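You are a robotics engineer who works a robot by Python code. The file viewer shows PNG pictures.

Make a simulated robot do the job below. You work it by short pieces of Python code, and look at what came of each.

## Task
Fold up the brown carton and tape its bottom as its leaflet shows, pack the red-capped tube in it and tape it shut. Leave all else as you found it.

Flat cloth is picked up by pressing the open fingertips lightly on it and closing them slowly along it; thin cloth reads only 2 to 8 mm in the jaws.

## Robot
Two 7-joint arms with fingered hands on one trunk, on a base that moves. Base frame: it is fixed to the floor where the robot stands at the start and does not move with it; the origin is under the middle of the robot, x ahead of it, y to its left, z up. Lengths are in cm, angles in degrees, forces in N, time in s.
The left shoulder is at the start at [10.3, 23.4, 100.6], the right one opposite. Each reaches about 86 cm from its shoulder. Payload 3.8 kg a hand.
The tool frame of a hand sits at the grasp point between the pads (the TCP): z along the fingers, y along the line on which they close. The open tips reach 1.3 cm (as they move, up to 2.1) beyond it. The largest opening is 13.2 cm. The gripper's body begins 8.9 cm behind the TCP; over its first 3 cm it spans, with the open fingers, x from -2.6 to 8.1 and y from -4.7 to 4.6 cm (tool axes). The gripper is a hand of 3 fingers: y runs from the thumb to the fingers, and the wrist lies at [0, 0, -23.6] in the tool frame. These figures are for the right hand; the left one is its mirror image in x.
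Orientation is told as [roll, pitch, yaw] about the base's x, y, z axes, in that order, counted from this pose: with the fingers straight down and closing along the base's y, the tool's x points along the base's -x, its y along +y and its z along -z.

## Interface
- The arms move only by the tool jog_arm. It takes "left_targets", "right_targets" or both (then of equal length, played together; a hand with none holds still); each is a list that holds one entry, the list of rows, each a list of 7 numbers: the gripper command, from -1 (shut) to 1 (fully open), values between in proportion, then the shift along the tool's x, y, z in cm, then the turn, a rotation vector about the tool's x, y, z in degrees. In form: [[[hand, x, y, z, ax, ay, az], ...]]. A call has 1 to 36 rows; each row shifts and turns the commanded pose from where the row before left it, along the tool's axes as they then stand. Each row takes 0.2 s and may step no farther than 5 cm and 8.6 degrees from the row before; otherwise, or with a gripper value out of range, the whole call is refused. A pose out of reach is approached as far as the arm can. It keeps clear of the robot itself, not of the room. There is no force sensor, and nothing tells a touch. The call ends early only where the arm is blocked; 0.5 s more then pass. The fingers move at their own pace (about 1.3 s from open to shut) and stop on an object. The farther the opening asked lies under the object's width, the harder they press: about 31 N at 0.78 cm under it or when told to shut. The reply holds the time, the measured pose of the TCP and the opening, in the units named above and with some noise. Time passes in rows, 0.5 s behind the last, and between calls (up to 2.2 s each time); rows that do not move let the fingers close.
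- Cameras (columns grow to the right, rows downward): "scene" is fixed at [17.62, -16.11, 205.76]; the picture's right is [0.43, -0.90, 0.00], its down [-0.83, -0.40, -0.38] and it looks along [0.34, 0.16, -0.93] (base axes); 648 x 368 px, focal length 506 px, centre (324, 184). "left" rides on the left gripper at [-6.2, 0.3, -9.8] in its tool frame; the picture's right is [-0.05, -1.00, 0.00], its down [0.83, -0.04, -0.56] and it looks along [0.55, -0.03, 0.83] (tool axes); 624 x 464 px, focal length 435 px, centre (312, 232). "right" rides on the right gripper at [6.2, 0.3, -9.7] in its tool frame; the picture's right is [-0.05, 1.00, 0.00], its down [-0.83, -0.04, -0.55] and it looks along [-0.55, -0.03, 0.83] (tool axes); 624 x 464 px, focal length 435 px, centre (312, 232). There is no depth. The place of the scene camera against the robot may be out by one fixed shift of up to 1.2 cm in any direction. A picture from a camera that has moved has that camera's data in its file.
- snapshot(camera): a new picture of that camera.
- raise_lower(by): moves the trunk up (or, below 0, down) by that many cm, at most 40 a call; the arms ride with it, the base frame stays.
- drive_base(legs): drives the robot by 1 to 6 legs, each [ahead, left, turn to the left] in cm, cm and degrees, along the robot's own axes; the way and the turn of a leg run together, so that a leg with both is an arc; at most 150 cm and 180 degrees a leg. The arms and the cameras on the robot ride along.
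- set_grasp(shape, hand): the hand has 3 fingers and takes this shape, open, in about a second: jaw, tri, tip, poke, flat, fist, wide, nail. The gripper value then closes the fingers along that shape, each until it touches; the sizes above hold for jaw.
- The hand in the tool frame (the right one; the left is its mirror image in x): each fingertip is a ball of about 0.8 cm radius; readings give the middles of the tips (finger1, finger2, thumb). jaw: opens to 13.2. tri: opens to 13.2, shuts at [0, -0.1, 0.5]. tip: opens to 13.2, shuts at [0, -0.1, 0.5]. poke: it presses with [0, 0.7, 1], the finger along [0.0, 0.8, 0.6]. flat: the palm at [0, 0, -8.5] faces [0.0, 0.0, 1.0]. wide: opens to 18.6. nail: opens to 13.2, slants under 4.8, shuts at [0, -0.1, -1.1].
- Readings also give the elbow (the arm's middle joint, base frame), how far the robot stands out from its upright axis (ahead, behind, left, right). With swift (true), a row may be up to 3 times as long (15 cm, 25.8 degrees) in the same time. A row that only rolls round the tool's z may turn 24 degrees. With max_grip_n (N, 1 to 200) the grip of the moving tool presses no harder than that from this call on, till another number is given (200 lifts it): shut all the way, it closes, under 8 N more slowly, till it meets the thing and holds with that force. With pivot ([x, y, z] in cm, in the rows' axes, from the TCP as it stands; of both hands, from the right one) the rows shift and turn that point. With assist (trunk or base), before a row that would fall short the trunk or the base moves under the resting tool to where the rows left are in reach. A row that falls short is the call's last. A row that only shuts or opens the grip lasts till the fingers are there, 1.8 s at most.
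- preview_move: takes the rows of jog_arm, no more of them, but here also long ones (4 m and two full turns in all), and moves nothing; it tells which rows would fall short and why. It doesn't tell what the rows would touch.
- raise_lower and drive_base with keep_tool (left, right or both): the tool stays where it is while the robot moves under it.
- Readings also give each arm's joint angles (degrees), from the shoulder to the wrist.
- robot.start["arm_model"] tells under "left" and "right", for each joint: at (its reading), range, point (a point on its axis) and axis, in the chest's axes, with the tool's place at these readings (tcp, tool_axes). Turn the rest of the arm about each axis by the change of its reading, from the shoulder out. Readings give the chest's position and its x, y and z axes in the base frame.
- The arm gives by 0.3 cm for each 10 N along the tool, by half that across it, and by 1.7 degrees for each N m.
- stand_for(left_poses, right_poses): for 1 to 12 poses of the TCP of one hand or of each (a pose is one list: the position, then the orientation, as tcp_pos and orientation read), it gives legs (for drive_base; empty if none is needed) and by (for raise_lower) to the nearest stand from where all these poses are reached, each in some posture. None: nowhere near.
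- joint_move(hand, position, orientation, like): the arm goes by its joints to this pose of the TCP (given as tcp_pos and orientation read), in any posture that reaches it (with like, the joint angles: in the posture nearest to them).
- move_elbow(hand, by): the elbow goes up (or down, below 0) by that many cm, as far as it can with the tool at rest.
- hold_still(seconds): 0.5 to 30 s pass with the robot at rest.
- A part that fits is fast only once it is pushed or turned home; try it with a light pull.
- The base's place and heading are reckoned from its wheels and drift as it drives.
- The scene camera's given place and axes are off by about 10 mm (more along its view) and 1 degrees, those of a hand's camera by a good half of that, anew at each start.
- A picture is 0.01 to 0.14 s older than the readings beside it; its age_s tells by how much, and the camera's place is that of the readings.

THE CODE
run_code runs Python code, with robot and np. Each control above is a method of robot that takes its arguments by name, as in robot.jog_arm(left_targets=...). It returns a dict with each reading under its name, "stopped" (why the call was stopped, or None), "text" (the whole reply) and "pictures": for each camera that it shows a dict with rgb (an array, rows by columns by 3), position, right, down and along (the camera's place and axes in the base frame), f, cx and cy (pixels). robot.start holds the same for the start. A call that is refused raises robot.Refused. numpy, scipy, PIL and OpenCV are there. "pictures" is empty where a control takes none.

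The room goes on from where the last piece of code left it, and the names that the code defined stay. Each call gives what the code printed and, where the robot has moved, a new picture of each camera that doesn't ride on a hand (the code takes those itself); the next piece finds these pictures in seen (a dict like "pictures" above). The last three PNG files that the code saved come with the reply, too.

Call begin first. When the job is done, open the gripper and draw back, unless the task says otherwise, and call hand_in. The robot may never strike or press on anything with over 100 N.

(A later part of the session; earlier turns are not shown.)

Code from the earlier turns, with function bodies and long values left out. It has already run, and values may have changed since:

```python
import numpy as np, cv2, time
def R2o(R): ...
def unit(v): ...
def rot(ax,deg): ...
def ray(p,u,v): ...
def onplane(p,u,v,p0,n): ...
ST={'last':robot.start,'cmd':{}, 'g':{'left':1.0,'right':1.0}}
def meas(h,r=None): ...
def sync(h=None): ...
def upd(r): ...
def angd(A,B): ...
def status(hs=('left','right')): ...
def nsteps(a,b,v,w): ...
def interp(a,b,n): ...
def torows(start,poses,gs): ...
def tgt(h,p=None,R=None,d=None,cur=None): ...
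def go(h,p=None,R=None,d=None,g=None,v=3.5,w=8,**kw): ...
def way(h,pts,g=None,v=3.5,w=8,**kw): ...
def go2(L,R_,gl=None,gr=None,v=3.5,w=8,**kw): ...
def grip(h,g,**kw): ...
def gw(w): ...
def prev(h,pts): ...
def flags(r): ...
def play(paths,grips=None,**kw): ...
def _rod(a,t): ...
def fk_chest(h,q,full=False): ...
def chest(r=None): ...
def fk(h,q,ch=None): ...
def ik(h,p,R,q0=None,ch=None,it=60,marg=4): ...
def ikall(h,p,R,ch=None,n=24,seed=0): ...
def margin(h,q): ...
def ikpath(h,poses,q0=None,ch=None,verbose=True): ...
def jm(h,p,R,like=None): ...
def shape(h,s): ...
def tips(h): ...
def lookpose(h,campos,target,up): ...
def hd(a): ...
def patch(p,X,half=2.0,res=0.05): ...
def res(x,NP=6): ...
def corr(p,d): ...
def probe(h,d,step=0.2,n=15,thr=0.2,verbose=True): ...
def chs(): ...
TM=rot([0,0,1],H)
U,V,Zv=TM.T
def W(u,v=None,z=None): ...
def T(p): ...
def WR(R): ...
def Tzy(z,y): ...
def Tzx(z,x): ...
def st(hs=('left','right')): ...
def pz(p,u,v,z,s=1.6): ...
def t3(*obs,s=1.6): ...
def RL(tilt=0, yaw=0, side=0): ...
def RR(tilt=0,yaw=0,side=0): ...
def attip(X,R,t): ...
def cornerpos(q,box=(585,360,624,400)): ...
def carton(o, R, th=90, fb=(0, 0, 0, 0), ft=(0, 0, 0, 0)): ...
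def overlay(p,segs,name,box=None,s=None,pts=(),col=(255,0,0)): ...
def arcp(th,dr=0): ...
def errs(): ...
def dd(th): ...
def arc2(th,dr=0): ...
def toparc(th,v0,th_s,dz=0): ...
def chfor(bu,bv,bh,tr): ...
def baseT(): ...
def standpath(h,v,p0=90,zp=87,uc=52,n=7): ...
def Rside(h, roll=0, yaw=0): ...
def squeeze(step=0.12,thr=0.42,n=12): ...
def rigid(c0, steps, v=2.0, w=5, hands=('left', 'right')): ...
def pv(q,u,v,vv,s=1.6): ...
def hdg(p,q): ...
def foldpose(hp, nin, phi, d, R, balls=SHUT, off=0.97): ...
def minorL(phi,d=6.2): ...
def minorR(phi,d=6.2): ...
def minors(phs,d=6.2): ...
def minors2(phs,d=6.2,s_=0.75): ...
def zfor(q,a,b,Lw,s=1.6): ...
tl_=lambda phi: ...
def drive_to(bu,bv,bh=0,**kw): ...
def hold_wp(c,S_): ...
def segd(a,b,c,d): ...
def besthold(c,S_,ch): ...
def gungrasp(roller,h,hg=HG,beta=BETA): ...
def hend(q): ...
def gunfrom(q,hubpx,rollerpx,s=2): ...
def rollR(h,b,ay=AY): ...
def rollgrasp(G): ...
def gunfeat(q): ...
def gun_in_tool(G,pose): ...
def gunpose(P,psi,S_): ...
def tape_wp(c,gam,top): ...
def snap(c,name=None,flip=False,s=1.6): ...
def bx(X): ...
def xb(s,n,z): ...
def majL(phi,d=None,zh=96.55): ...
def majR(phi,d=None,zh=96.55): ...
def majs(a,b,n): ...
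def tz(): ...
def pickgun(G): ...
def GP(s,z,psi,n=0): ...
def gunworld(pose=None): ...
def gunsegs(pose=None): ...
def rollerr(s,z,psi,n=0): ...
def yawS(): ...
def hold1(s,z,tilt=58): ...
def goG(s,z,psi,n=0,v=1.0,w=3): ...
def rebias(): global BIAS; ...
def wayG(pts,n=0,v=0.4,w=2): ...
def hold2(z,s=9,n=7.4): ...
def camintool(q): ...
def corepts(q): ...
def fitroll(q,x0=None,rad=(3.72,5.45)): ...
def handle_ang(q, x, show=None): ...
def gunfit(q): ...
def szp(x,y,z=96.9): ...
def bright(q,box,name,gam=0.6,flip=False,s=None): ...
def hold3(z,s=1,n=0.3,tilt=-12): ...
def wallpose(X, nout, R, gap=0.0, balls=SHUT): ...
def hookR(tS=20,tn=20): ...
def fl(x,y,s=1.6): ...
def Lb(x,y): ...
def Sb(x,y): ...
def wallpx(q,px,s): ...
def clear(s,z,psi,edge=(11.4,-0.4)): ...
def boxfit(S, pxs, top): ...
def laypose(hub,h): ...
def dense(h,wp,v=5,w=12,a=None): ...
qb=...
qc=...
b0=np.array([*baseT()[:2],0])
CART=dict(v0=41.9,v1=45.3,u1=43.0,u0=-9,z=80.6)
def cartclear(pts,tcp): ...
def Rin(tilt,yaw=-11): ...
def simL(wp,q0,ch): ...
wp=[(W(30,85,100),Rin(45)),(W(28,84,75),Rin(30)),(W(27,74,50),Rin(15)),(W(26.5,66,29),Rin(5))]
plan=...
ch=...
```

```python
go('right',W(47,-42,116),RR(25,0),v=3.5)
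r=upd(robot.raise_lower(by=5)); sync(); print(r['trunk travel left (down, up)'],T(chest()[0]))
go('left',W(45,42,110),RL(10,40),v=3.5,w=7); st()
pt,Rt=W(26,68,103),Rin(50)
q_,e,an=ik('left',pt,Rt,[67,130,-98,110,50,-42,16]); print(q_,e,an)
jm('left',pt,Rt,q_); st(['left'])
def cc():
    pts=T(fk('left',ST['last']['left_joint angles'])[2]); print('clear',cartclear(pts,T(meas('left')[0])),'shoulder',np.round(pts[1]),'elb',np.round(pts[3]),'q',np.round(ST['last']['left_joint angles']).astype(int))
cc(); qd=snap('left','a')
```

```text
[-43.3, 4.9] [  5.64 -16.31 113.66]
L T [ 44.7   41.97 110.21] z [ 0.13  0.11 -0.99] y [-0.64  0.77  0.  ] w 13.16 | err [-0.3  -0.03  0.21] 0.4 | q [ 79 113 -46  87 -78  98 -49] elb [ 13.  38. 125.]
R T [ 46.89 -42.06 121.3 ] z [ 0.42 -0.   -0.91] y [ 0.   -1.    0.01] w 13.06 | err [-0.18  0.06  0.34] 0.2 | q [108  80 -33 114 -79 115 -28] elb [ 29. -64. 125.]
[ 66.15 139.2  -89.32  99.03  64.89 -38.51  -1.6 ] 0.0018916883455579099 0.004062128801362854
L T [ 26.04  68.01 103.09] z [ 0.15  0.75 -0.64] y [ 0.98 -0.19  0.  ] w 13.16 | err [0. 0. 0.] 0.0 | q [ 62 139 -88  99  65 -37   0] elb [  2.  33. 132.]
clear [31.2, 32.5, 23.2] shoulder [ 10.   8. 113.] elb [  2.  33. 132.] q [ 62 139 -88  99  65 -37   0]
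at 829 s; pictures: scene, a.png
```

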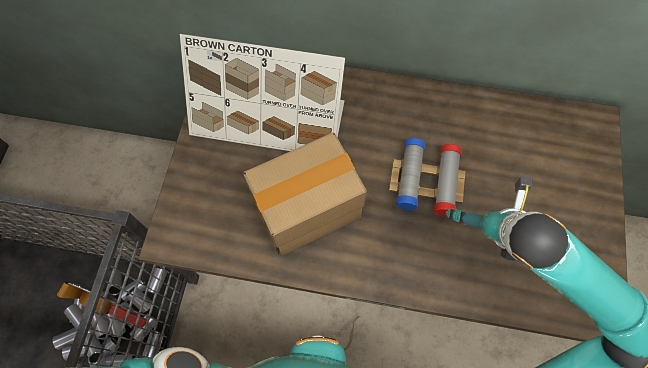

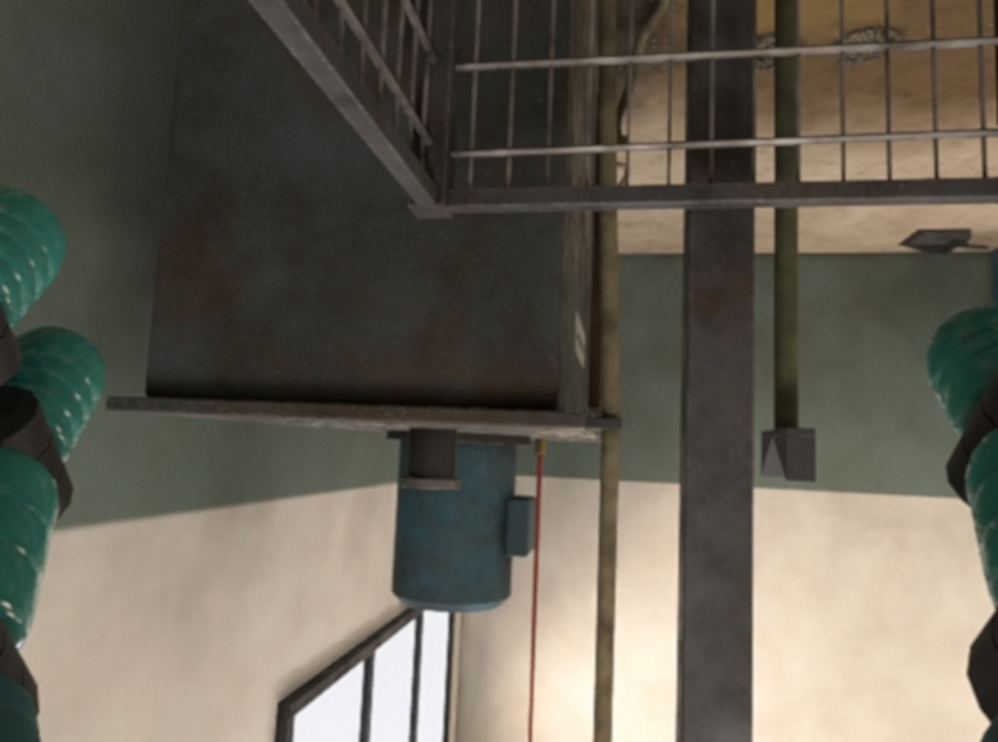

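```python
drive_to(9,0,0); cc(); print(T(meas('left')[0]))
for X,tl in (((27,84,92),40),((27,82,80),30),((27,80,70),22)):
    if not go('left',W(X),Rin(tl),v=3,w=6): break
    cc()
qd=snap('left','a'); st()
```

```text
base [ 9.5  0.  -0.3] None {}
clear [30.9, 34.9, 20.1] shoulder [ 15.  24. 113.] elb [  8.  49. 132.] q [ 62 139 -88  99  65 -37   0]
[ 31.88  84.23 103.1 ]
clear [30.7, 29.4, 14.5] shoulder [ 15.  24. 113.] elb [ 10.  52. 130.] q [  60  133 -103   95   69  -22    1]
clear [30.2, 21.4, 10.9] shoulder [ 15.  24. 113.] elb [ 15.  55. 124.] q [  58  117 -112   87   80  -13   -2]
clear [27.8, 15.6, 11.1] shoulder [ 15.  24. 113.] elb [ 19.  56. 117.] q [  43  103 -105   75  126   -8  -41]
L T [26.89 80.23 70.04] z [ 0.07  0.37 -0.93] y [ 0.98 -0.19  0.  ] w 13.16 | err [-0.11  0.23  0.04] 0.2 | q [  43  103 -105   75  126   -8  -41] elb [ 19.  56. 117.]
R T [ 52.6  -25.61 121.21] z [ 0.42 -0.   -0.91] y [ 0. -1.  0.] w 13.06 | err [-0.02  0.22  0.  ] 0.0 | q [107  80 -33 114 -79 115 -28] elb [ 34. -48. 125.]
at 835 s; pictures: scene, a.png
```

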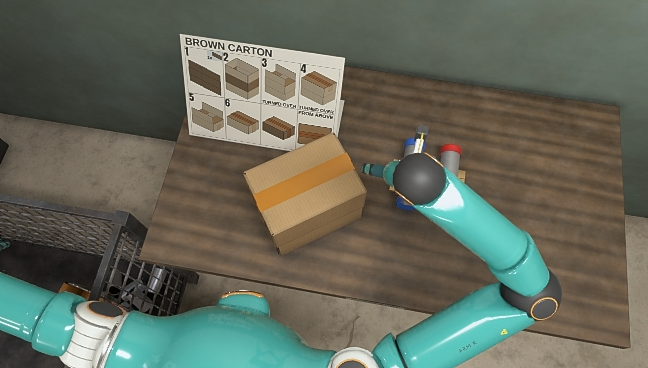

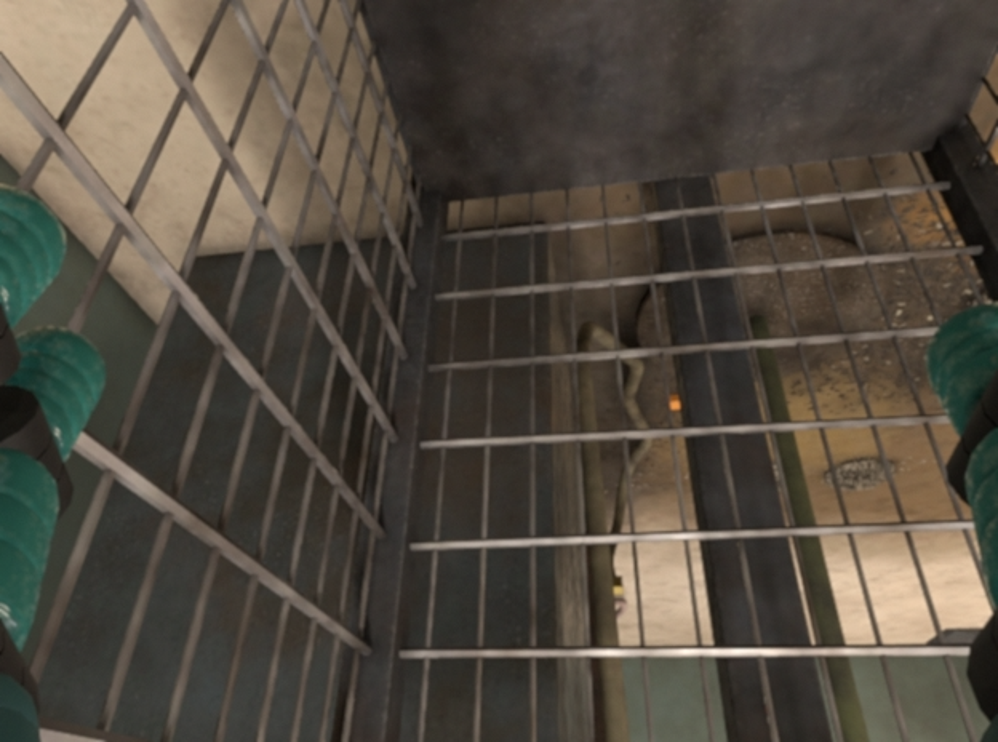

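```python
go('left',W(27,74,66),Rin(4),v=2.5,w=4); cc()
drive_to(9.5,8,0); cc()
go('left',W(27,72,63),Rin(0),v=2.5,w=4); cc()
drive_to(9.5,15.5,0); cc()
go('left',W(27,66,58),Rin(-8),v=2.5,w=4); cc()
qd=snap('left','a'); st()
```

```text
clear [26.3, 13.0, 11.0] shoulder [ 14.  24. 113.] elb [ 19.  56. 113.] q [ 27  96 -84  66 151 -28 -68]
base [9.1 8.1 0. ] None {}
clear [26.1, 13.1, 11.0] shoulder [ 14.  32. 113.] elb [ 19.  65. 113.] q [ 27  96 -84  66 151 -28 -68]
clear [26.5, 11.4, 10.9] shoulder [ 14.  32. 113.] elb [ 19.  64. 114.] q [ 35  98 -93  86 131 -17 -44]
base [ 9.7 15.4 -0.3] None {}
clear [26.3, 11.2, 10.5] shoulder [ 14.  40. 113.] elb [ 20.  72. 114.] q [ 35  98 -92  86 131 -17 -44]
clear [25.7, 9.9, 10.4] shoulder [ 15.  39. 113.] elb [ 24.  71. 111.] q [  51   89 -113   97  104   -8   -9]
L T [26.8  66.07 58.15] z [-0.03 -0.14 -0.99] y [ 0.98 -0.19 -0.  ] w 13.16 | err [-0.2   0.07  0.15] 0.2 | q [  51   89 -113   97  104   -8   -9] elb [ 24.  71. 111.]
R T [ 52.95 -10.43 121.21] z [ 0.42 -0.   -0.91] y [ 0.   -1.    0.01] w 13.06 | err [-0.01  0.05  0.04] 0.1 | q [106  80 -32 114 -80 115 -28] elb [ 35. -33. 124.]
at 844 s; pictures: scene, a.png
```

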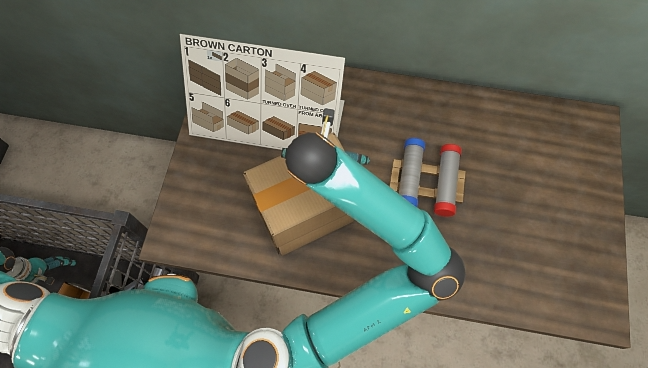

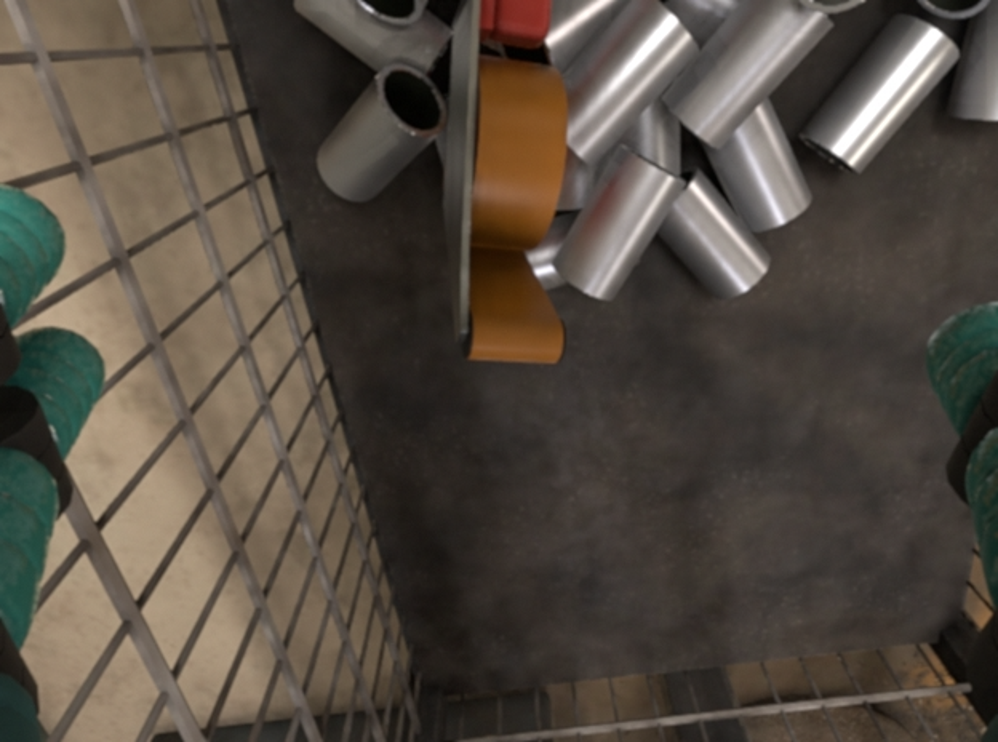

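```python
r=upd(robot.raise_lower(by=-7)); sync(); cc(); print(T(meas('left')[0]),r['stopped'])
go('left',W(21,62,48),Rin(-14),v=2,w=3); cc()
qe=snap('left','a')
go('left',W(29,62,44),Rin(-14),v=2,w=3); cc()
qf=snap('left','b'); st()
```

```text
clear [17.9, 9.8, 10.3] shoulder [ 16.  40. 105.] elb [ 21.  72. 103.] q [ 22  94 -70 100  88 -14   0]
[26.97 66.12 51.04] None
clear [17.2, 15.5, 11.7] shoulder [ 16.  40. 105.] elb [ 19.  72. 100.] q [ 16  88 -71  99  96  -8 -12]
clear [15.2, 7.5, 8.0] shoulder [ 17.  40. 105.] elb [20. 70. 95.] q [ 24  78 -66  86 101 -21 -17]
L T [29.03 61.83 43.86] z [-0.04 -0.23 -0.97] y [ 0.98 -0.19  0.  ] w 13.16 | err [ 0.03 -0.17 -0.14] 0.3 | q [ 24  78 -66  86 101 -21 -17] elb [20. 70. 95.]
R T [ 52.93 -10.55 114.15] z [ 0.42 -0.   -0.91] y [ 0. -1.  0.] w 13.06 | err [-0.01  0.   -0.05] 0.1 | q [120  85 -35 117 -74 115 -26] elb [ 36. -33. 118.]
at 848 s; pictures: scene, a.png, b.png
```

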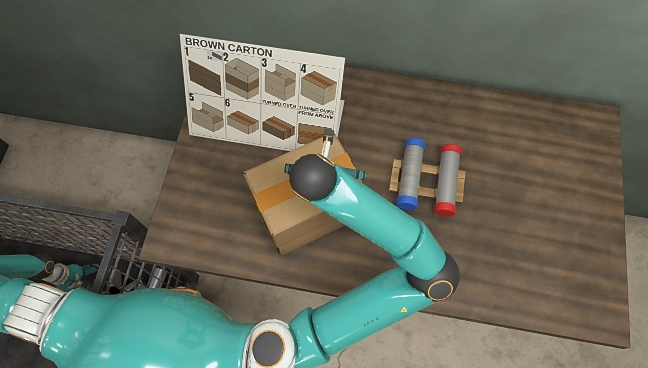

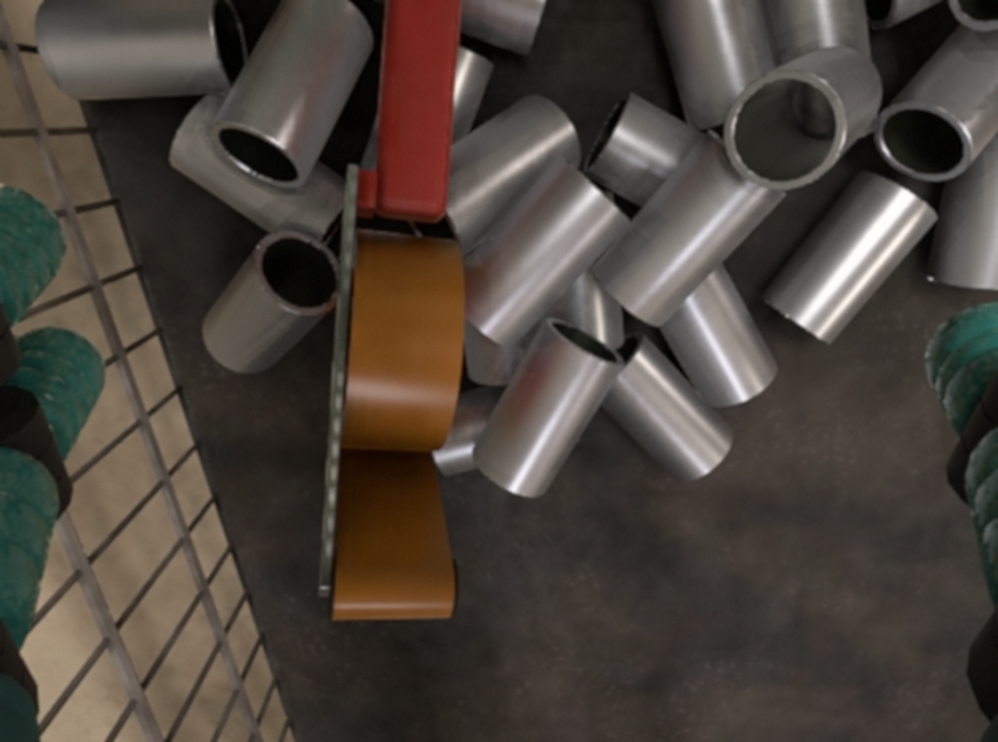

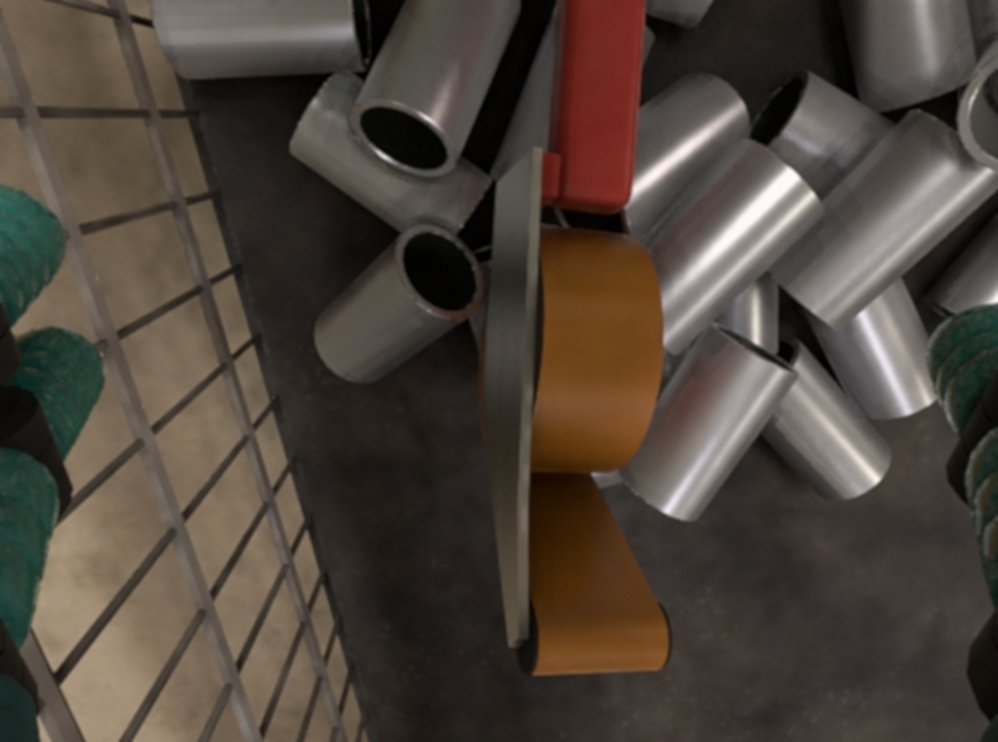

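```python
PT={}
for nm,a,b in [('plate corner handle',(353,166),(537,149)),('plate nose',(325,590),(517,645)),('tape roller plate side',(334,618),(535,674)),('tape roller free side',(450,617),(662,668)),('handle corner',(441,220),(626,212)),('handle corner2',(382,217),(566,208)),('sleeve A mouth',(299,271),(441,272)),('sleeve B corner',(560,157),(748,139)),('sleeve B end',(508,346),(672,353)),('sleeve C',(548,319),(712,324))]:
    X,e=t3((qe,*a),(qf,*b)); PT[nm]=X; print(nm,X,e)
ax=unit(PT['tape roller plate side']-PT['tape roller free side']); e_=unit(PT['plate corner handle']-PT['plate nose']); print('axis',ax,'edge',e_,np.linalg.norm(PT['plate corner handle']-PT['plate nose']))
# the plate's plane is edge-on from view e
o=T(qe['position']); nrm=unit(np.cross(PT['plate corner handle']-o,PT['plate nose']-o)); print('edge-on normal',nrm)
```

```text
plate corner handle [27.16 59.88 26.3 ] [0.05 0.05]
plate nose [30.31 75.71 34.22] [0.09 0.09]
tape roller plate side [29.82 76.28 35.17] [0. 0.]
tape roller free side [25.42 77.57 34.3 ] [0.04 0.04]
handle corner [23.88 62.83 25.37] [0.05 0.05]
handle corner2 [26.33 62.18 26.45] [0.05 0.05]
sleeve A mouth [32.01 64.81 21.85] [0.08 0.08]
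sleeve B corner [17.9  61.03 22.25] [0. 0.]
sleeve B end [21.78 70.21 22.45] [0. 0.]
sleeve C [19.44 69.48 21.05] [0.04 0.04]
axis [ 0.94 -0.28  0.19] edge [-0.18 -0.88 -0.44] 17.977280827357177
edge-on normal [ 0.94 -0.28  0.18]
at 848 s; pictures: none, as the robot has not moved
```

```python
a_=unit(ax+nrm); e_=unit(e_-a_*(e_@a_)); b_=np.cross(a_,e_)
Pg=PT['plate nose']+12.2*e_+2.9*b_-2.65*a_; Rg=Tzy(b_,a_); print(Pg,b_)
pg=W(Pg)-Rg@[0,0,0.45]
for tr in (5,2,0,-3):
    ch=chfor(*baseT(),tr); q_=ST['last']['left_joint angles']
    for d in (10,5,0):
        q_,e,an=ik('left',pg-Rg[:,2]*d,Rg,q_,ch,it=60); pts=T(fk('left',q_,ch)[2]); print(tr,d,np.round(q_).astype(int),'%.1f %.1f'%(e,an),'elb',np.round(pts[3]),cartclear(pts,T(pg-Rg[:,2]*d)))
print(ST['last']['trunk travel left (down, up)'],chest()[0])
overlay(qf,[(Pg-4.8*a_,Pg+4.8*a_),(PT['plate nose'],PT['plate corner handle'])],'a.png',pts=[Pg,Pg-2.75*a_,Pg+2.8*a_])
```

```text
[26.52 66.8  25.81] [ 0.28  0.38 -0.88]
5 10 [ -7  37 -25  82 -26 -38  48] 0.0 0.0 elb [ 3. 58. 82.] [4.2, 3.0, 3.5]
5 5 [  1  33 -24  66 -29 -30  51] 0.0 0.0 elb [ 6. 56. 79.] [1.8, 4.9, 5.4]
5 0 [ 11  27 -19  42 -43 -17  60] 0.0 0.0 elb [11. 53. 75.] [-1.7, 2.3, 7.3]
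2 10 [ -7  44 -28  91 -24 -43  52] 0.0 0.0 elb [ 3. 61. 81.] [4.9, 3.0, 3.5]
2 5 [  0  40 -29  76 -25 -36  54] 0.0 0.0 elb [ 6. 60. 78.] [2.8, 4.9, 5.4]
2 0 [  8  35 -28  58 -31 -26  58] 0.0 0.0 elb [ 9. 57. 75.] [0.2, 6.2, 7.3]
0 10 [ -8  48 -29  96 -23 -46  54] 0.0 0.0 elb [ 3. 63. 81.] [4.7, 3.0, 3.5]
0 5 [ -1  44 -30  82 -24 -39  56] 0.0 0.0 elb [ 6. 61. 78.] [2.9, 4.9, 5.4]
0 0 [  6  40 -30  66 -27 -30  58] 0.0 0.0 elb [ 9. 59. 75.] [0.6, 6.8, 7.3]
-3 10 [ -9  54 -32 103 -22 -51  60] 0.0 0.0 elb [ 5. 65. 81.] [4.1, 3.0, 3.5]
-3 5 [ -2  51 -33  91 -22 -44  60] 0.0 0.0 elb [ 7. 64. 78.] [2.6, 4.9, 5.4]
-3 0 [  5  47 -34  76 -24 -36  61] 0.0 0.0 elb [ 9. 62. 74.] [0.8, 6.8, 7.3]
[-36.6, 11.6] [  9.51  18.51 106.6 ]
at 848 s; pictures: a.png
```

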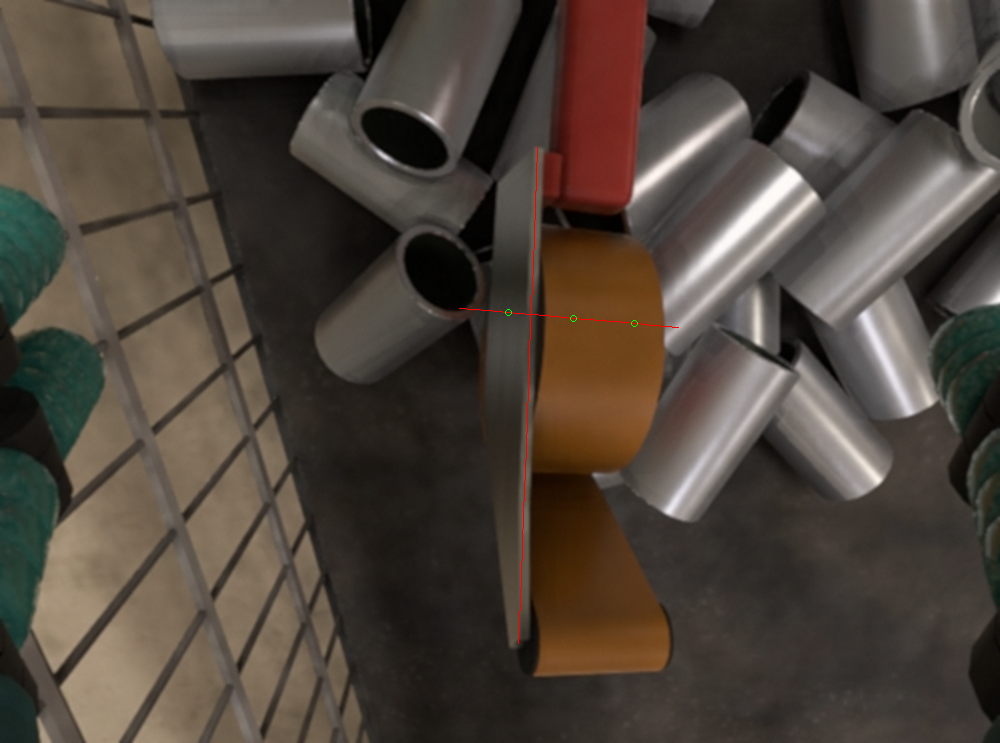

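```python
Pg=PT['plate nose']+12.6*e_+2.9*b_-2.65*a_
for ang in (15,23,30):
  z_=rot(a_,-ang)@b_; Rg=Tzy(z_,a_); pg=W(Pg)-Rg@[0,0,0.45]; print(ang,z_)
  for bu,bv,tr in ((9.7,15.4,2),(9.7,17.5,2),(9.7,17.5,-2),(12,17.5,0)):
    ch=chfor(bu,bv,0,tr); q_=ST['last']['left_joint angles']
    for d in (10,0):
        q_,e,an=ik('left',pg-Rg[:,2]*d,Rg,q_,ch,it=60); pts=T(fk('left',q_,ch)[2])
    # best clearance over the elbow's circle
    s0,w0=pts[1],pts[5]; n_=unit(w0-s0); c_=s0+n_*((pts[3]-s0)@n_); best=[]
    for t in range(0,360,10):
        p2=pts.copy(); p2[3]=c_+rot(n_,t)@(pts[3]-c_); best.append((cartclear(p2,T(pg))[0],np.round(p2[3]).tolist()))
    print('  ',bu,bv,tr,np.round(q_).astype(int),'%.1f'%e,'elb',np.round(pts[3]),cartclear(pts,T(pg)),max(best))
```

```text
15 [ 0.23  0.14 -0.96]
   9.7 15.4 2 [ 11  45 -39  56   6 -11  36] 0.0 elb [12. 61. 77.] [3.0, 10.2, 11.7] (4.4, [20.0, 63.0, 79.0])
   9.7 17.5 2 [  8  41 -31  60  10 -15  25] 0.0 elb [10. 62. 77.] [3.8, 11.0, 11.7] (5.8, [20.0, 65.0, 79.0])
   9.7 17.5 -2 [  2  45 -25  74  10 -22  24] 0.0 elb [ 8. 64. 76.] [2.9, 11.2, 11.7] (5.0, [21.0, 68.0, 78.0])
   12 17.5 0 [  1  39 -20  68  13 -18  13] 0.0 elb [ 8. 61. 76.] [2.8, 10.6, 11.7] (5.6, [19.0, 67.0, 78.0])
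23 [ 0.19  0.01 -0.98]
   9.7 15.4 2 [ 15  48 -44  51  86  -7 -38] 0.0 elb [14. 62. 78.] [3.6, 11.1, 11.6] (4.5, [21.0, 63.0, 79.0])
   9.7 17.5 2 [ 18  51 -56  56  22  -4  36] 0.0 elb [15. 65. 78.] [5.7, 14.1, 11.6] (6.1, [20.0, 65.0, 79.0])
   9.7 17.5 -2 [ 12  58 -48  71  17 -10  39] 0.0 elb [14. 68. 78.] [4.7, 15.5, 11.6] (5.2, [22.0, 68.0, 79.0])
   12 17.5 0 [  9  51 -41  64  34  -8  13] 0.0 elb [14. 66. 78.] [5.0, 14.7, 11.6] (5.9, [23.0, 67.0, 79.0])
30 [ 0.16 -0.11 -0.98]
   9.7 15.4 2 [ 15  44 -30  43 108 -22 -73] 0.0 elb [14. 60. 77.] [2.5, 9.7, 11.6] (4.0, [21.0, 62.0, 78.0])
   9.7 17.5 2 [ 14  46 -36  49 106 -17 -63] 0.0 elb [14. 63. 77.] [4.6, 12.5, 11.6] (5.9, [20.0, 65.0, 79.0])
   9.7 17.5 -2 [ 16  60 -52  66 101  -6 -41] 0.0 elb [16. 68. 78.] [4.9, 14.9, 11.6] (5.2, [23.0, 68.0, 79.0])
   12 17.5 0 [ 10  51 -39  59 103 -12 -56] 0.0 elb [14. 66. 78.] [5.0, 14.7, 11.6] (5.9, [21.0, 67.0, 79.0])
at 848 s; pictures: none, as the robot has not moved
```

```python
z_=rot(a_,-21)@b_; Rg=Tzy(z_,a_); pg=W(Pg)-Rg@[0,0,0.45]
go('left',pg-Rg[:,2]*20-W(0,2,0),Rg,v=2,w=3,g=gw(8.6)); cc()
drive_to(9.7,17.5,-0.3); cc()
r=upd(robot.raise_lower(by=-4.5)); sync(); cc()
go('left',pg-Rg[:,2]*12,Rg,v=1.5,w=3); cc()
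go('left',pg-Rg[:,2]*7,Rg,v=1.5,w=3); cc()
qg=snap('left'); overlay(qg,[(Pg-4.8*a_,Pg+4.8*a_),(PT['plate nose'],PT['plate corner handle'])],'a.png',pts=[Pg,Pg-2.75*a_,Pg+2.8*a_]); st(['left'])
```

```text
clear [14.8, 11.8, 12.3] shoulder [ 15.  40. 106.] elb [ 6. 69. 96.] q [-16  68 -30 102  10 -24  43]
base [ 9.6 17.6 -0.3] None {}
clear [14.8, 13.7, 14.2] shoulder [ 15.  42. 106.] elb [ 6. 71. 96.] q [-16  68 -30 102  10 -24  43]
clear [9.9, 10.6, 14.2] shoulder [ 16.  42. 102.] elb [ 4. 70. 90.] q [-18  62 -20 102  17 -25  29]
clear [10.1, 11.1, 14.1] shoulder [ 16.  42. 101.] elb [ 6. 69. 88.] q [-10  60 -25  94  20 -23  27]
clear [8.4, 11.9, 13.1] shoulder [ 17.  42. 101.] elb [ 8. 68. 83.] q [ -1  56 -32  81  22 -19  23]
L T [24.9  66.13 32.99] z [ 0.21  0.04 -0.98] y [ 0.94 -0.28  0.19] w 8.38 | err [-0.03 -0.01  0.07] 0.2 | q [ -1  56 -32  81  22 -19  23] elb [ 8. 68. 83.]
at 855 s; pictures: scene, a.png
```

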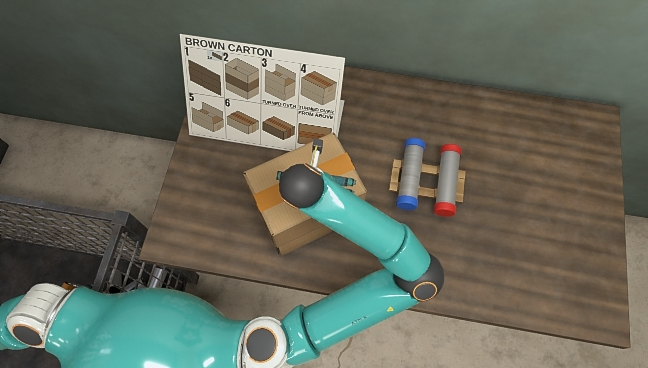

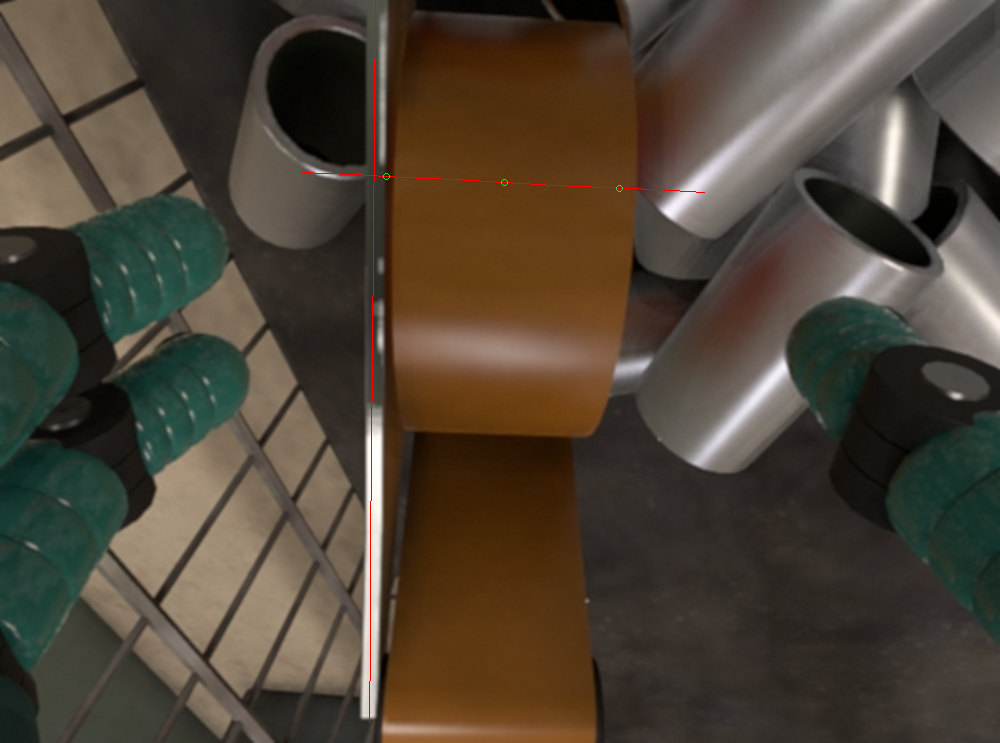

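```python
go('left',pg-Rg[:,2]*3,Rg,v=1.0,w=3); cc(); st(['left'])
go('left',pg,Rg,v=0.6,w=3); cc(); st(['left'])
qg=snap('left','a'); print(T(tips('left')))
```

```text
clear [6.7, 14.1, 12.2] shoulder [ 17.  42. 101.] elb [11. 66. 80.] q [  6  52 -38  70  25 -14  21]
L T [25.79 66.36 29.06] z [ 0.21  0.04 -0.98] y [ 0.94 -0.27  0.19] w 8.38 | err [0.05 0.05 0.05] 0.3 | q [  6  52 -38  70  25 -14  21] elb [10. 66. 80.]
clear [5.2, 13.5, 11.5] shoulder [ 17.  42. 101.] elb [13. 64. 78.] q [ 13  49 -44  59  29  -9  20]
L T [26.48 66.41 26.07] z [ 0.21  0.04 -0.98] y [ 0.94 -0.28  0.19] w 8.38 | err [ 0.12 -0.02 -0.01] 0.2 | q [ 13  49 -44  59  29  -9  20] elb [13. 64. 78.]
[[30.98 63.92 26.37]
 [31.61 66.23 26.59]
 [21.62 67.84 24.64]]
at 857 s; pictures: scene, a.png
```

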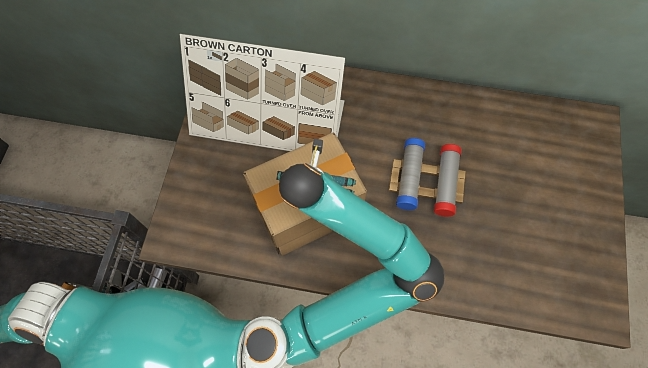

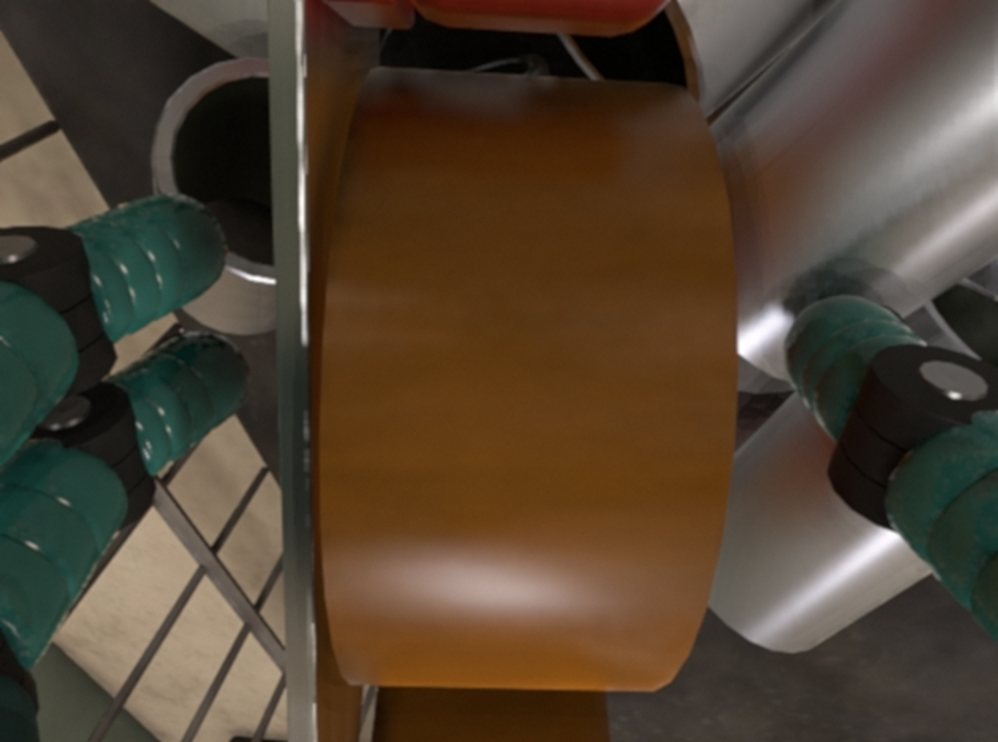

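```python
grip('left',-1,max_grip_n=200); upd(robot.hold_still(seconds=1.5)); st(['left']); print(ST['last']['left_fingertips'])
qg=snap('left','a'); PL0=meas('left')
go('left',d=-Rg[:,2]*2.5,v=0.4); st(['left'])
qh=snap('left','b'); cc()
```

```text
L T [26.52 66.43 26.05] z [ 0.21  0.04 -0.98] y [ 0.94 -0.28  0.19] w 4.8 | err [ 0.16 -0.   -0.03] 0.4 | q [ 13  49 -44  58  29  -8  20] elb [13. 64. 78.]
[[-1.24, 3.19, 0.54], [1.21, 3.16, 0.53], [-0.12, -3.22, 0.35]]
L T [25.82 66.22 28.61] z [ 0.21  0.04 -0.98] y [ 0.94 -0.27  0.19] w 4.8 | err [-0.03 -0.1   0.09] 0.3 | q [  7  51 -38  68  26 -13  20] elb [11. 66. 80.]
clear [6.4, 14.3, 12.2] shoulder [ 17.  42. 101.] elb [11. 66. 80.] q [  7  51 -38  68  26 -13  20]
at 863 s; pictures: scene, a.png, b.png
```

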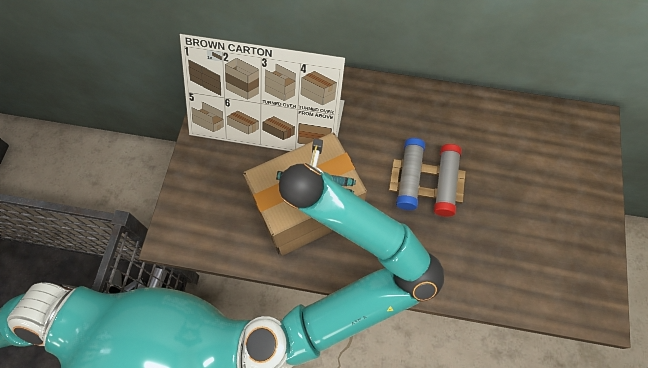

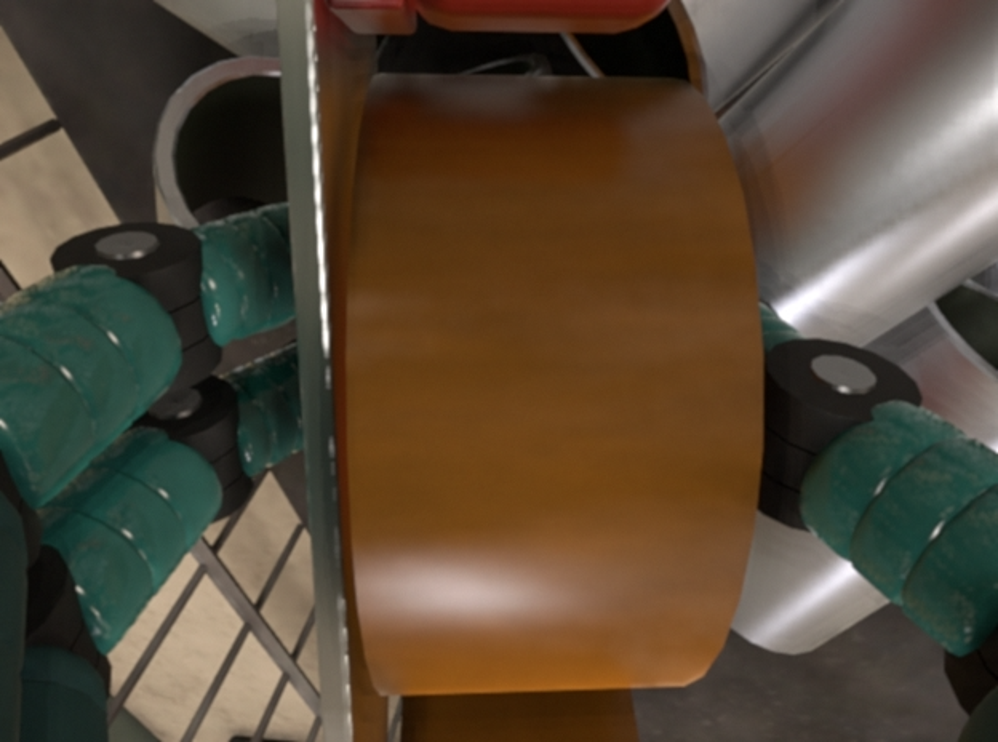

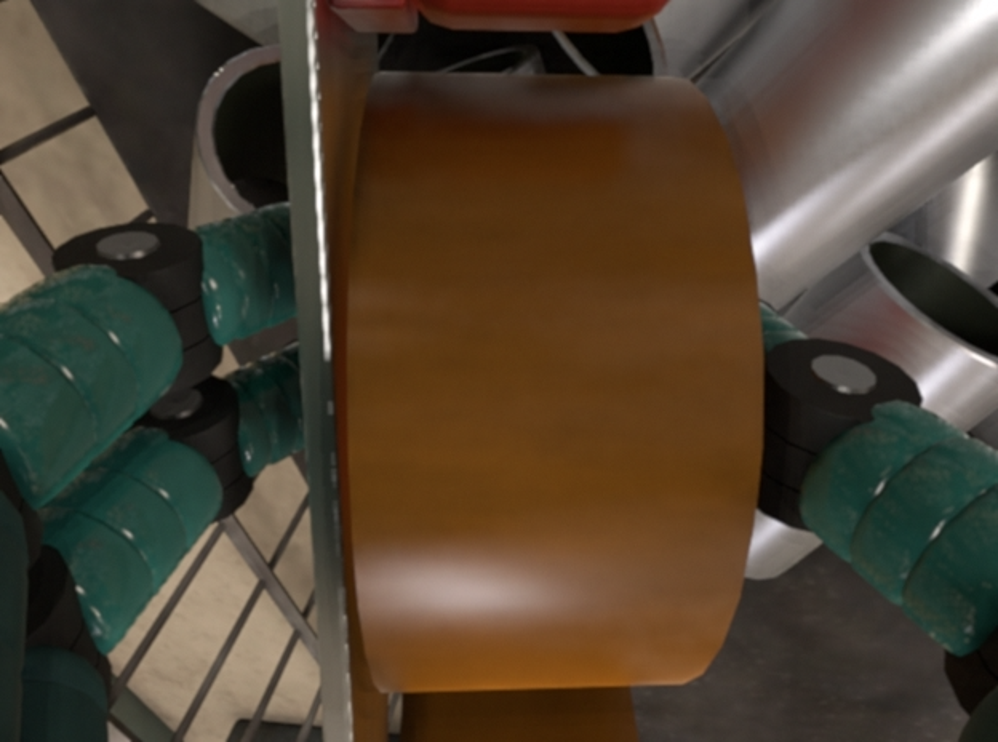

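```python
h_=rot(a_,-5)@e_; bb=np.cross(a_,h_); ro=PT['plate nose']-2.85*a_+0.9*b_-0.3*e_
GL=(PL0[1].T@(W(ro)-PL0[0]),PL0[1].T@TM@np.column_stack([h_,bb,a_])); print(GL)
def gunL(pose=None):
    p,R=pose or meas('left'); return T(p+R@GL[0]),TM.T@R@GL[1]
def gl():
    o,M=gunL(); print('  gun roller',np.round(o),'handle end',np.round(o+M@[29.8,3.2,0]),'roll bottom',np.round(o+M@[10.66,5.94,0]-[0,0,5.5]),'w',ST['last']['left_width'])
go('left',d=W(0,1,5),v=0.8); cc(); gl()
Rup=Rin(0,-14)
go('left',W(27,76,44),Rup,v=1.5,w=3); cc(); gl()
r=upd(robot.raise_lower(by=12)); sync(); cc(); gl()
go('left',W(27,80,64),Rup,v=1.5,w=3); cc(); gl()
qh=snap('left','b')
```

```text
(array([11.29, -0.27, -6.09]), array([[-0.96,  0.27, -0.  ],
       [-0.  , -0.01,  1.  ],
       [ 0.27,  0.96,  0.01]]))
clear [8.9, 13.0, 12.3] shoulder [ 17.  42. 101.] elb [ 9. 68. 84.] q [  0  58 -33  81  25 -18  23]
  gun roller [27. 78. 41.] handle end [22. 52. 27.] roll bottom [27. 70. 26.] w 4.8
clear [13.2, 10.4, 10.9] shoulder [ 17.  42. 101.] elb [21. 74. 97.] q [ 18  90 -64  88  89 -12  -8]
  gun roller [30. 87. 50.] handle end [23. 60. 39.] roll bottom [27. 79. 36.] w 4.8
clear [24.7, 10.7, 11.2] shoulder [ 13.  42. 114.] elb [ 13.  73. 106.] q [  1  81 -45  83  84 -28 -14]
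  gun roller [29. 87. 62.] handle end [22. 60. 51.] roll bottom [27. 79. 48.] w 4.8
clear [26.6, 12.1, 10.7] shoulder [ 13.  42. 114.] elb [ 14.  74. 114.] q [ -9  95 -38  90 103 -26 -26]
  gun roller [30. 91. 71.] handle end [23. 64. 59.] roll bottom [28. 83. 56.] w 4.8
at 871 s; pictures: scene, b.png
```

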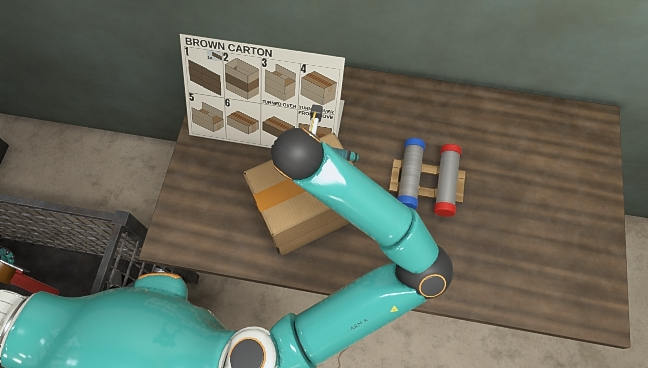

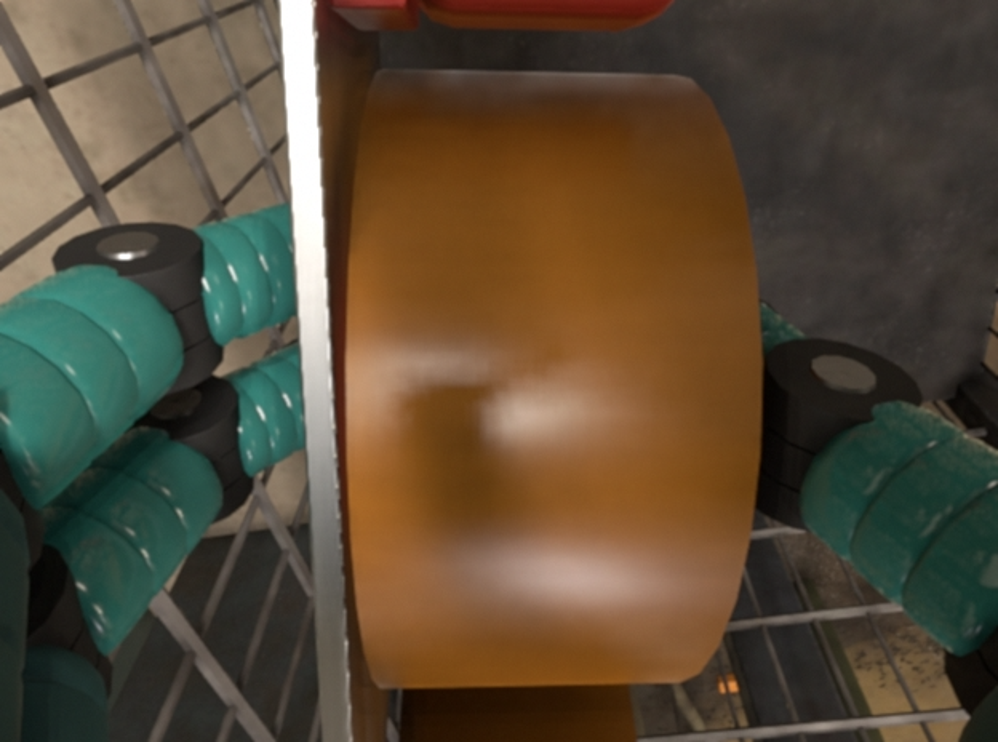

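```python
drive_to(9.5,9,-0.3); cc(); gl()
go('left',W(27,78,78),Rin(5,-14),v=1.5,w=3); cc(); gl()
drive_to(9.5,0,-0.3); cc(); gl()
qs,wst=ikpath('left',dense('left',[(W(28,74,90),Rin(5,-14)),(W(32,70,103),Rin(5,-20))],6,10)); print(wst)
```

```text
base [9.7 9.  0.2] None {}
clear [26.8, 12.3, 10.9] shoulder [ 13.  33. 114.] elb [ 14.  66. 114.] q [ -9  95 -38  90 103 -26 -26]
  gun roller [30. 83. 70.] handle end [23. 56. 59.] roll bottom [27. 74. 56.] w 4.8
clear [27.5, 21.0, 11.1] shoulder [ 13.  33. 113.] elb [ 19.  62. 127.] q [ -1 121 -59  95 156 -22 -67]
  gun roller [29. 88. 85.] handle end [23. 63. 71.] roll bottom [27. 81. 70.] w 4.8
base [9.5 0.1 0.1] None {}
clear [30.9, 21.3, 11.2] shoulder [ 13.  24. 114.] elb [ 19.  53. 127.] q [ -1 121 -59  95 156 -22 -67]
  gun roller [29. 80. 85.] handle end [23. 54. 71.] roll bottom [27. 72. 70.] w 4.8
[ 13 124 -70  93 155 -29 -68] 0.0 0.0 elb [  3.  55. 129.]
[ 24 127 -77  90 152 -36 -68] 0.0 0.0 elb [  2.  54. 130.]
[ 33 129 -80  86 149 -44 -67] 0.0 0.0 elb [  1.  54. 131.]
[ 39 134 -79  88 143 -50 -63] 0.0 0.0 elb [ -0.  52. 133.]
[ 44 137 -76  89 138 -58 -60] 0.0 0.0 elb [ -2.  51. 134.]
[ 49 139 -71  88 134 -66 -57] 0.0 0.0 elb [ -3.  50. 135.]
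(np.float64(0.009939073821807547), np.float64(0.02920235560760027))
at 878 s; pictures: scene
```

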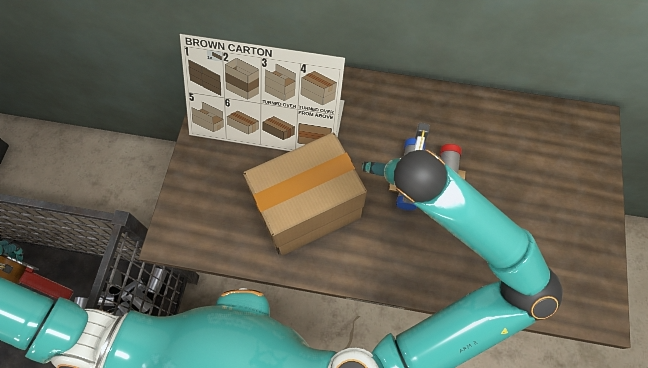

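```python
for px in [(760,430),(920,310)]: print('right cart',pz(qc,*px,8))
way('left',[(W(28,74,90),Rin(5,-14)),(W(33,69,103),Rin(5,-20))],v=1.5,w=3); cc(); gl()
def holdL(hub,hdg_):
    h=hd(hdg_); b=np.cross(h,[0,0,1.]); ro=np.array(hub,float)-10.66*h-5.94*b
    R=TM@np.column_stack([h,b,np.cross(h,b)])@GL[1].T
    return W(ro)-R@GL[0],R
for bu,bv in ((0,-30),(-4,-36),(0,-40)):
  ch=chfor(bu,bv,0,6)
  for hg in (20,45,60):
    pL,RLh=holdL([47,-46,87],hg); sol=ikall('left',pL,RLh,ch,n=8)
    h=hd(hg); solR=ikall('right',W(47,-46,87.5),rollR(h,np.cross(h,[0,0,1.])),ch,n=6)
    print(bu,bv,hg,'L',[np.round(x).astype(int).tolist() for x in sorted(sol,key=lambda x:-margin('left',x))[:2]],'R',[np.round(x).astype(int).tolist() for x in sorted(solR,key=lambda x:-margin('right',x))[:1]])
```

```text
right cart [-30.26 -79.24   8.  ]
right cart [  9.24 -82.02   8.  ]
clear [31.0, 41.9, 19.7] shoulder [ 15.  24. 114.] elb [ 11.  48. 135.] q [ 45 140 -68  90 135 -65 -56]
  gun roller [ 36.  79. 110.] handle end [27. 54. 97.] roll bottom [34. 72. 95.] w 4.8
0 -30 20 L [[54, 31, -51, 120, -12, -29, -131], [68, 40, -66, 121, -31, -35, -100]] R [[119, 70, -82, 114, -79, 84, 98]]
0 -30 45 L [[39, 7, -51, 121, -44, -49, -135], [48, 14, -58, 121, -45, -58, -124]] R [[116, 69, -78, 114, -81, 86, 73]]
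0 -30 60 L [[55, 7, -67, 114, 123, 80, 64], [54, 6, -67, 114, -57, -80, -116]] R [[121, 70, -84, 114, 101, -83, -122]]
-4 -36 20 L [[55, 42, -46, 119, -6, -19, -128], [63, 48, -57, 119, -28, -23, -100]] R [[130, 57, -95, 101, -74, 77, 96]]
-4 -36 45 L [[40, 17, -43, 124, -33, -45, -135], [44, 22, -48, 124, -36, -49, -127]] R [[125, 57, -87, 101, -77, 82, 72]]
-4 -36 60 L [[43, 10, -53, 120, -54, -64, -124], [44, 11, -53, 120, -54, -65, -123]] R [[128, 57, -92, 101, 105, -79, -124]]
0 -40 20 L [[26, -1, -6, 127, 55, -53, 135], [46, 48, -43, 128, -8, -19, -128]] R [[134, 53, -98, 107, -72, 74, 105]]
0 -40 45 L [[10, -12, -25, 133, 9, -33, 153], [30, 20, -41, 134, -32, -43, -140]] R [[128, 54, -89, 107, -76, 80, 82]]
0 -40 60 L [[19, 0, -44, 129, -55, -43, -143], [18, -1, -43, 129, -55, -43, -144]] R [[126, 53, -86, 107, -78, 82, 67]]
at 882 s; pictures: scene
```

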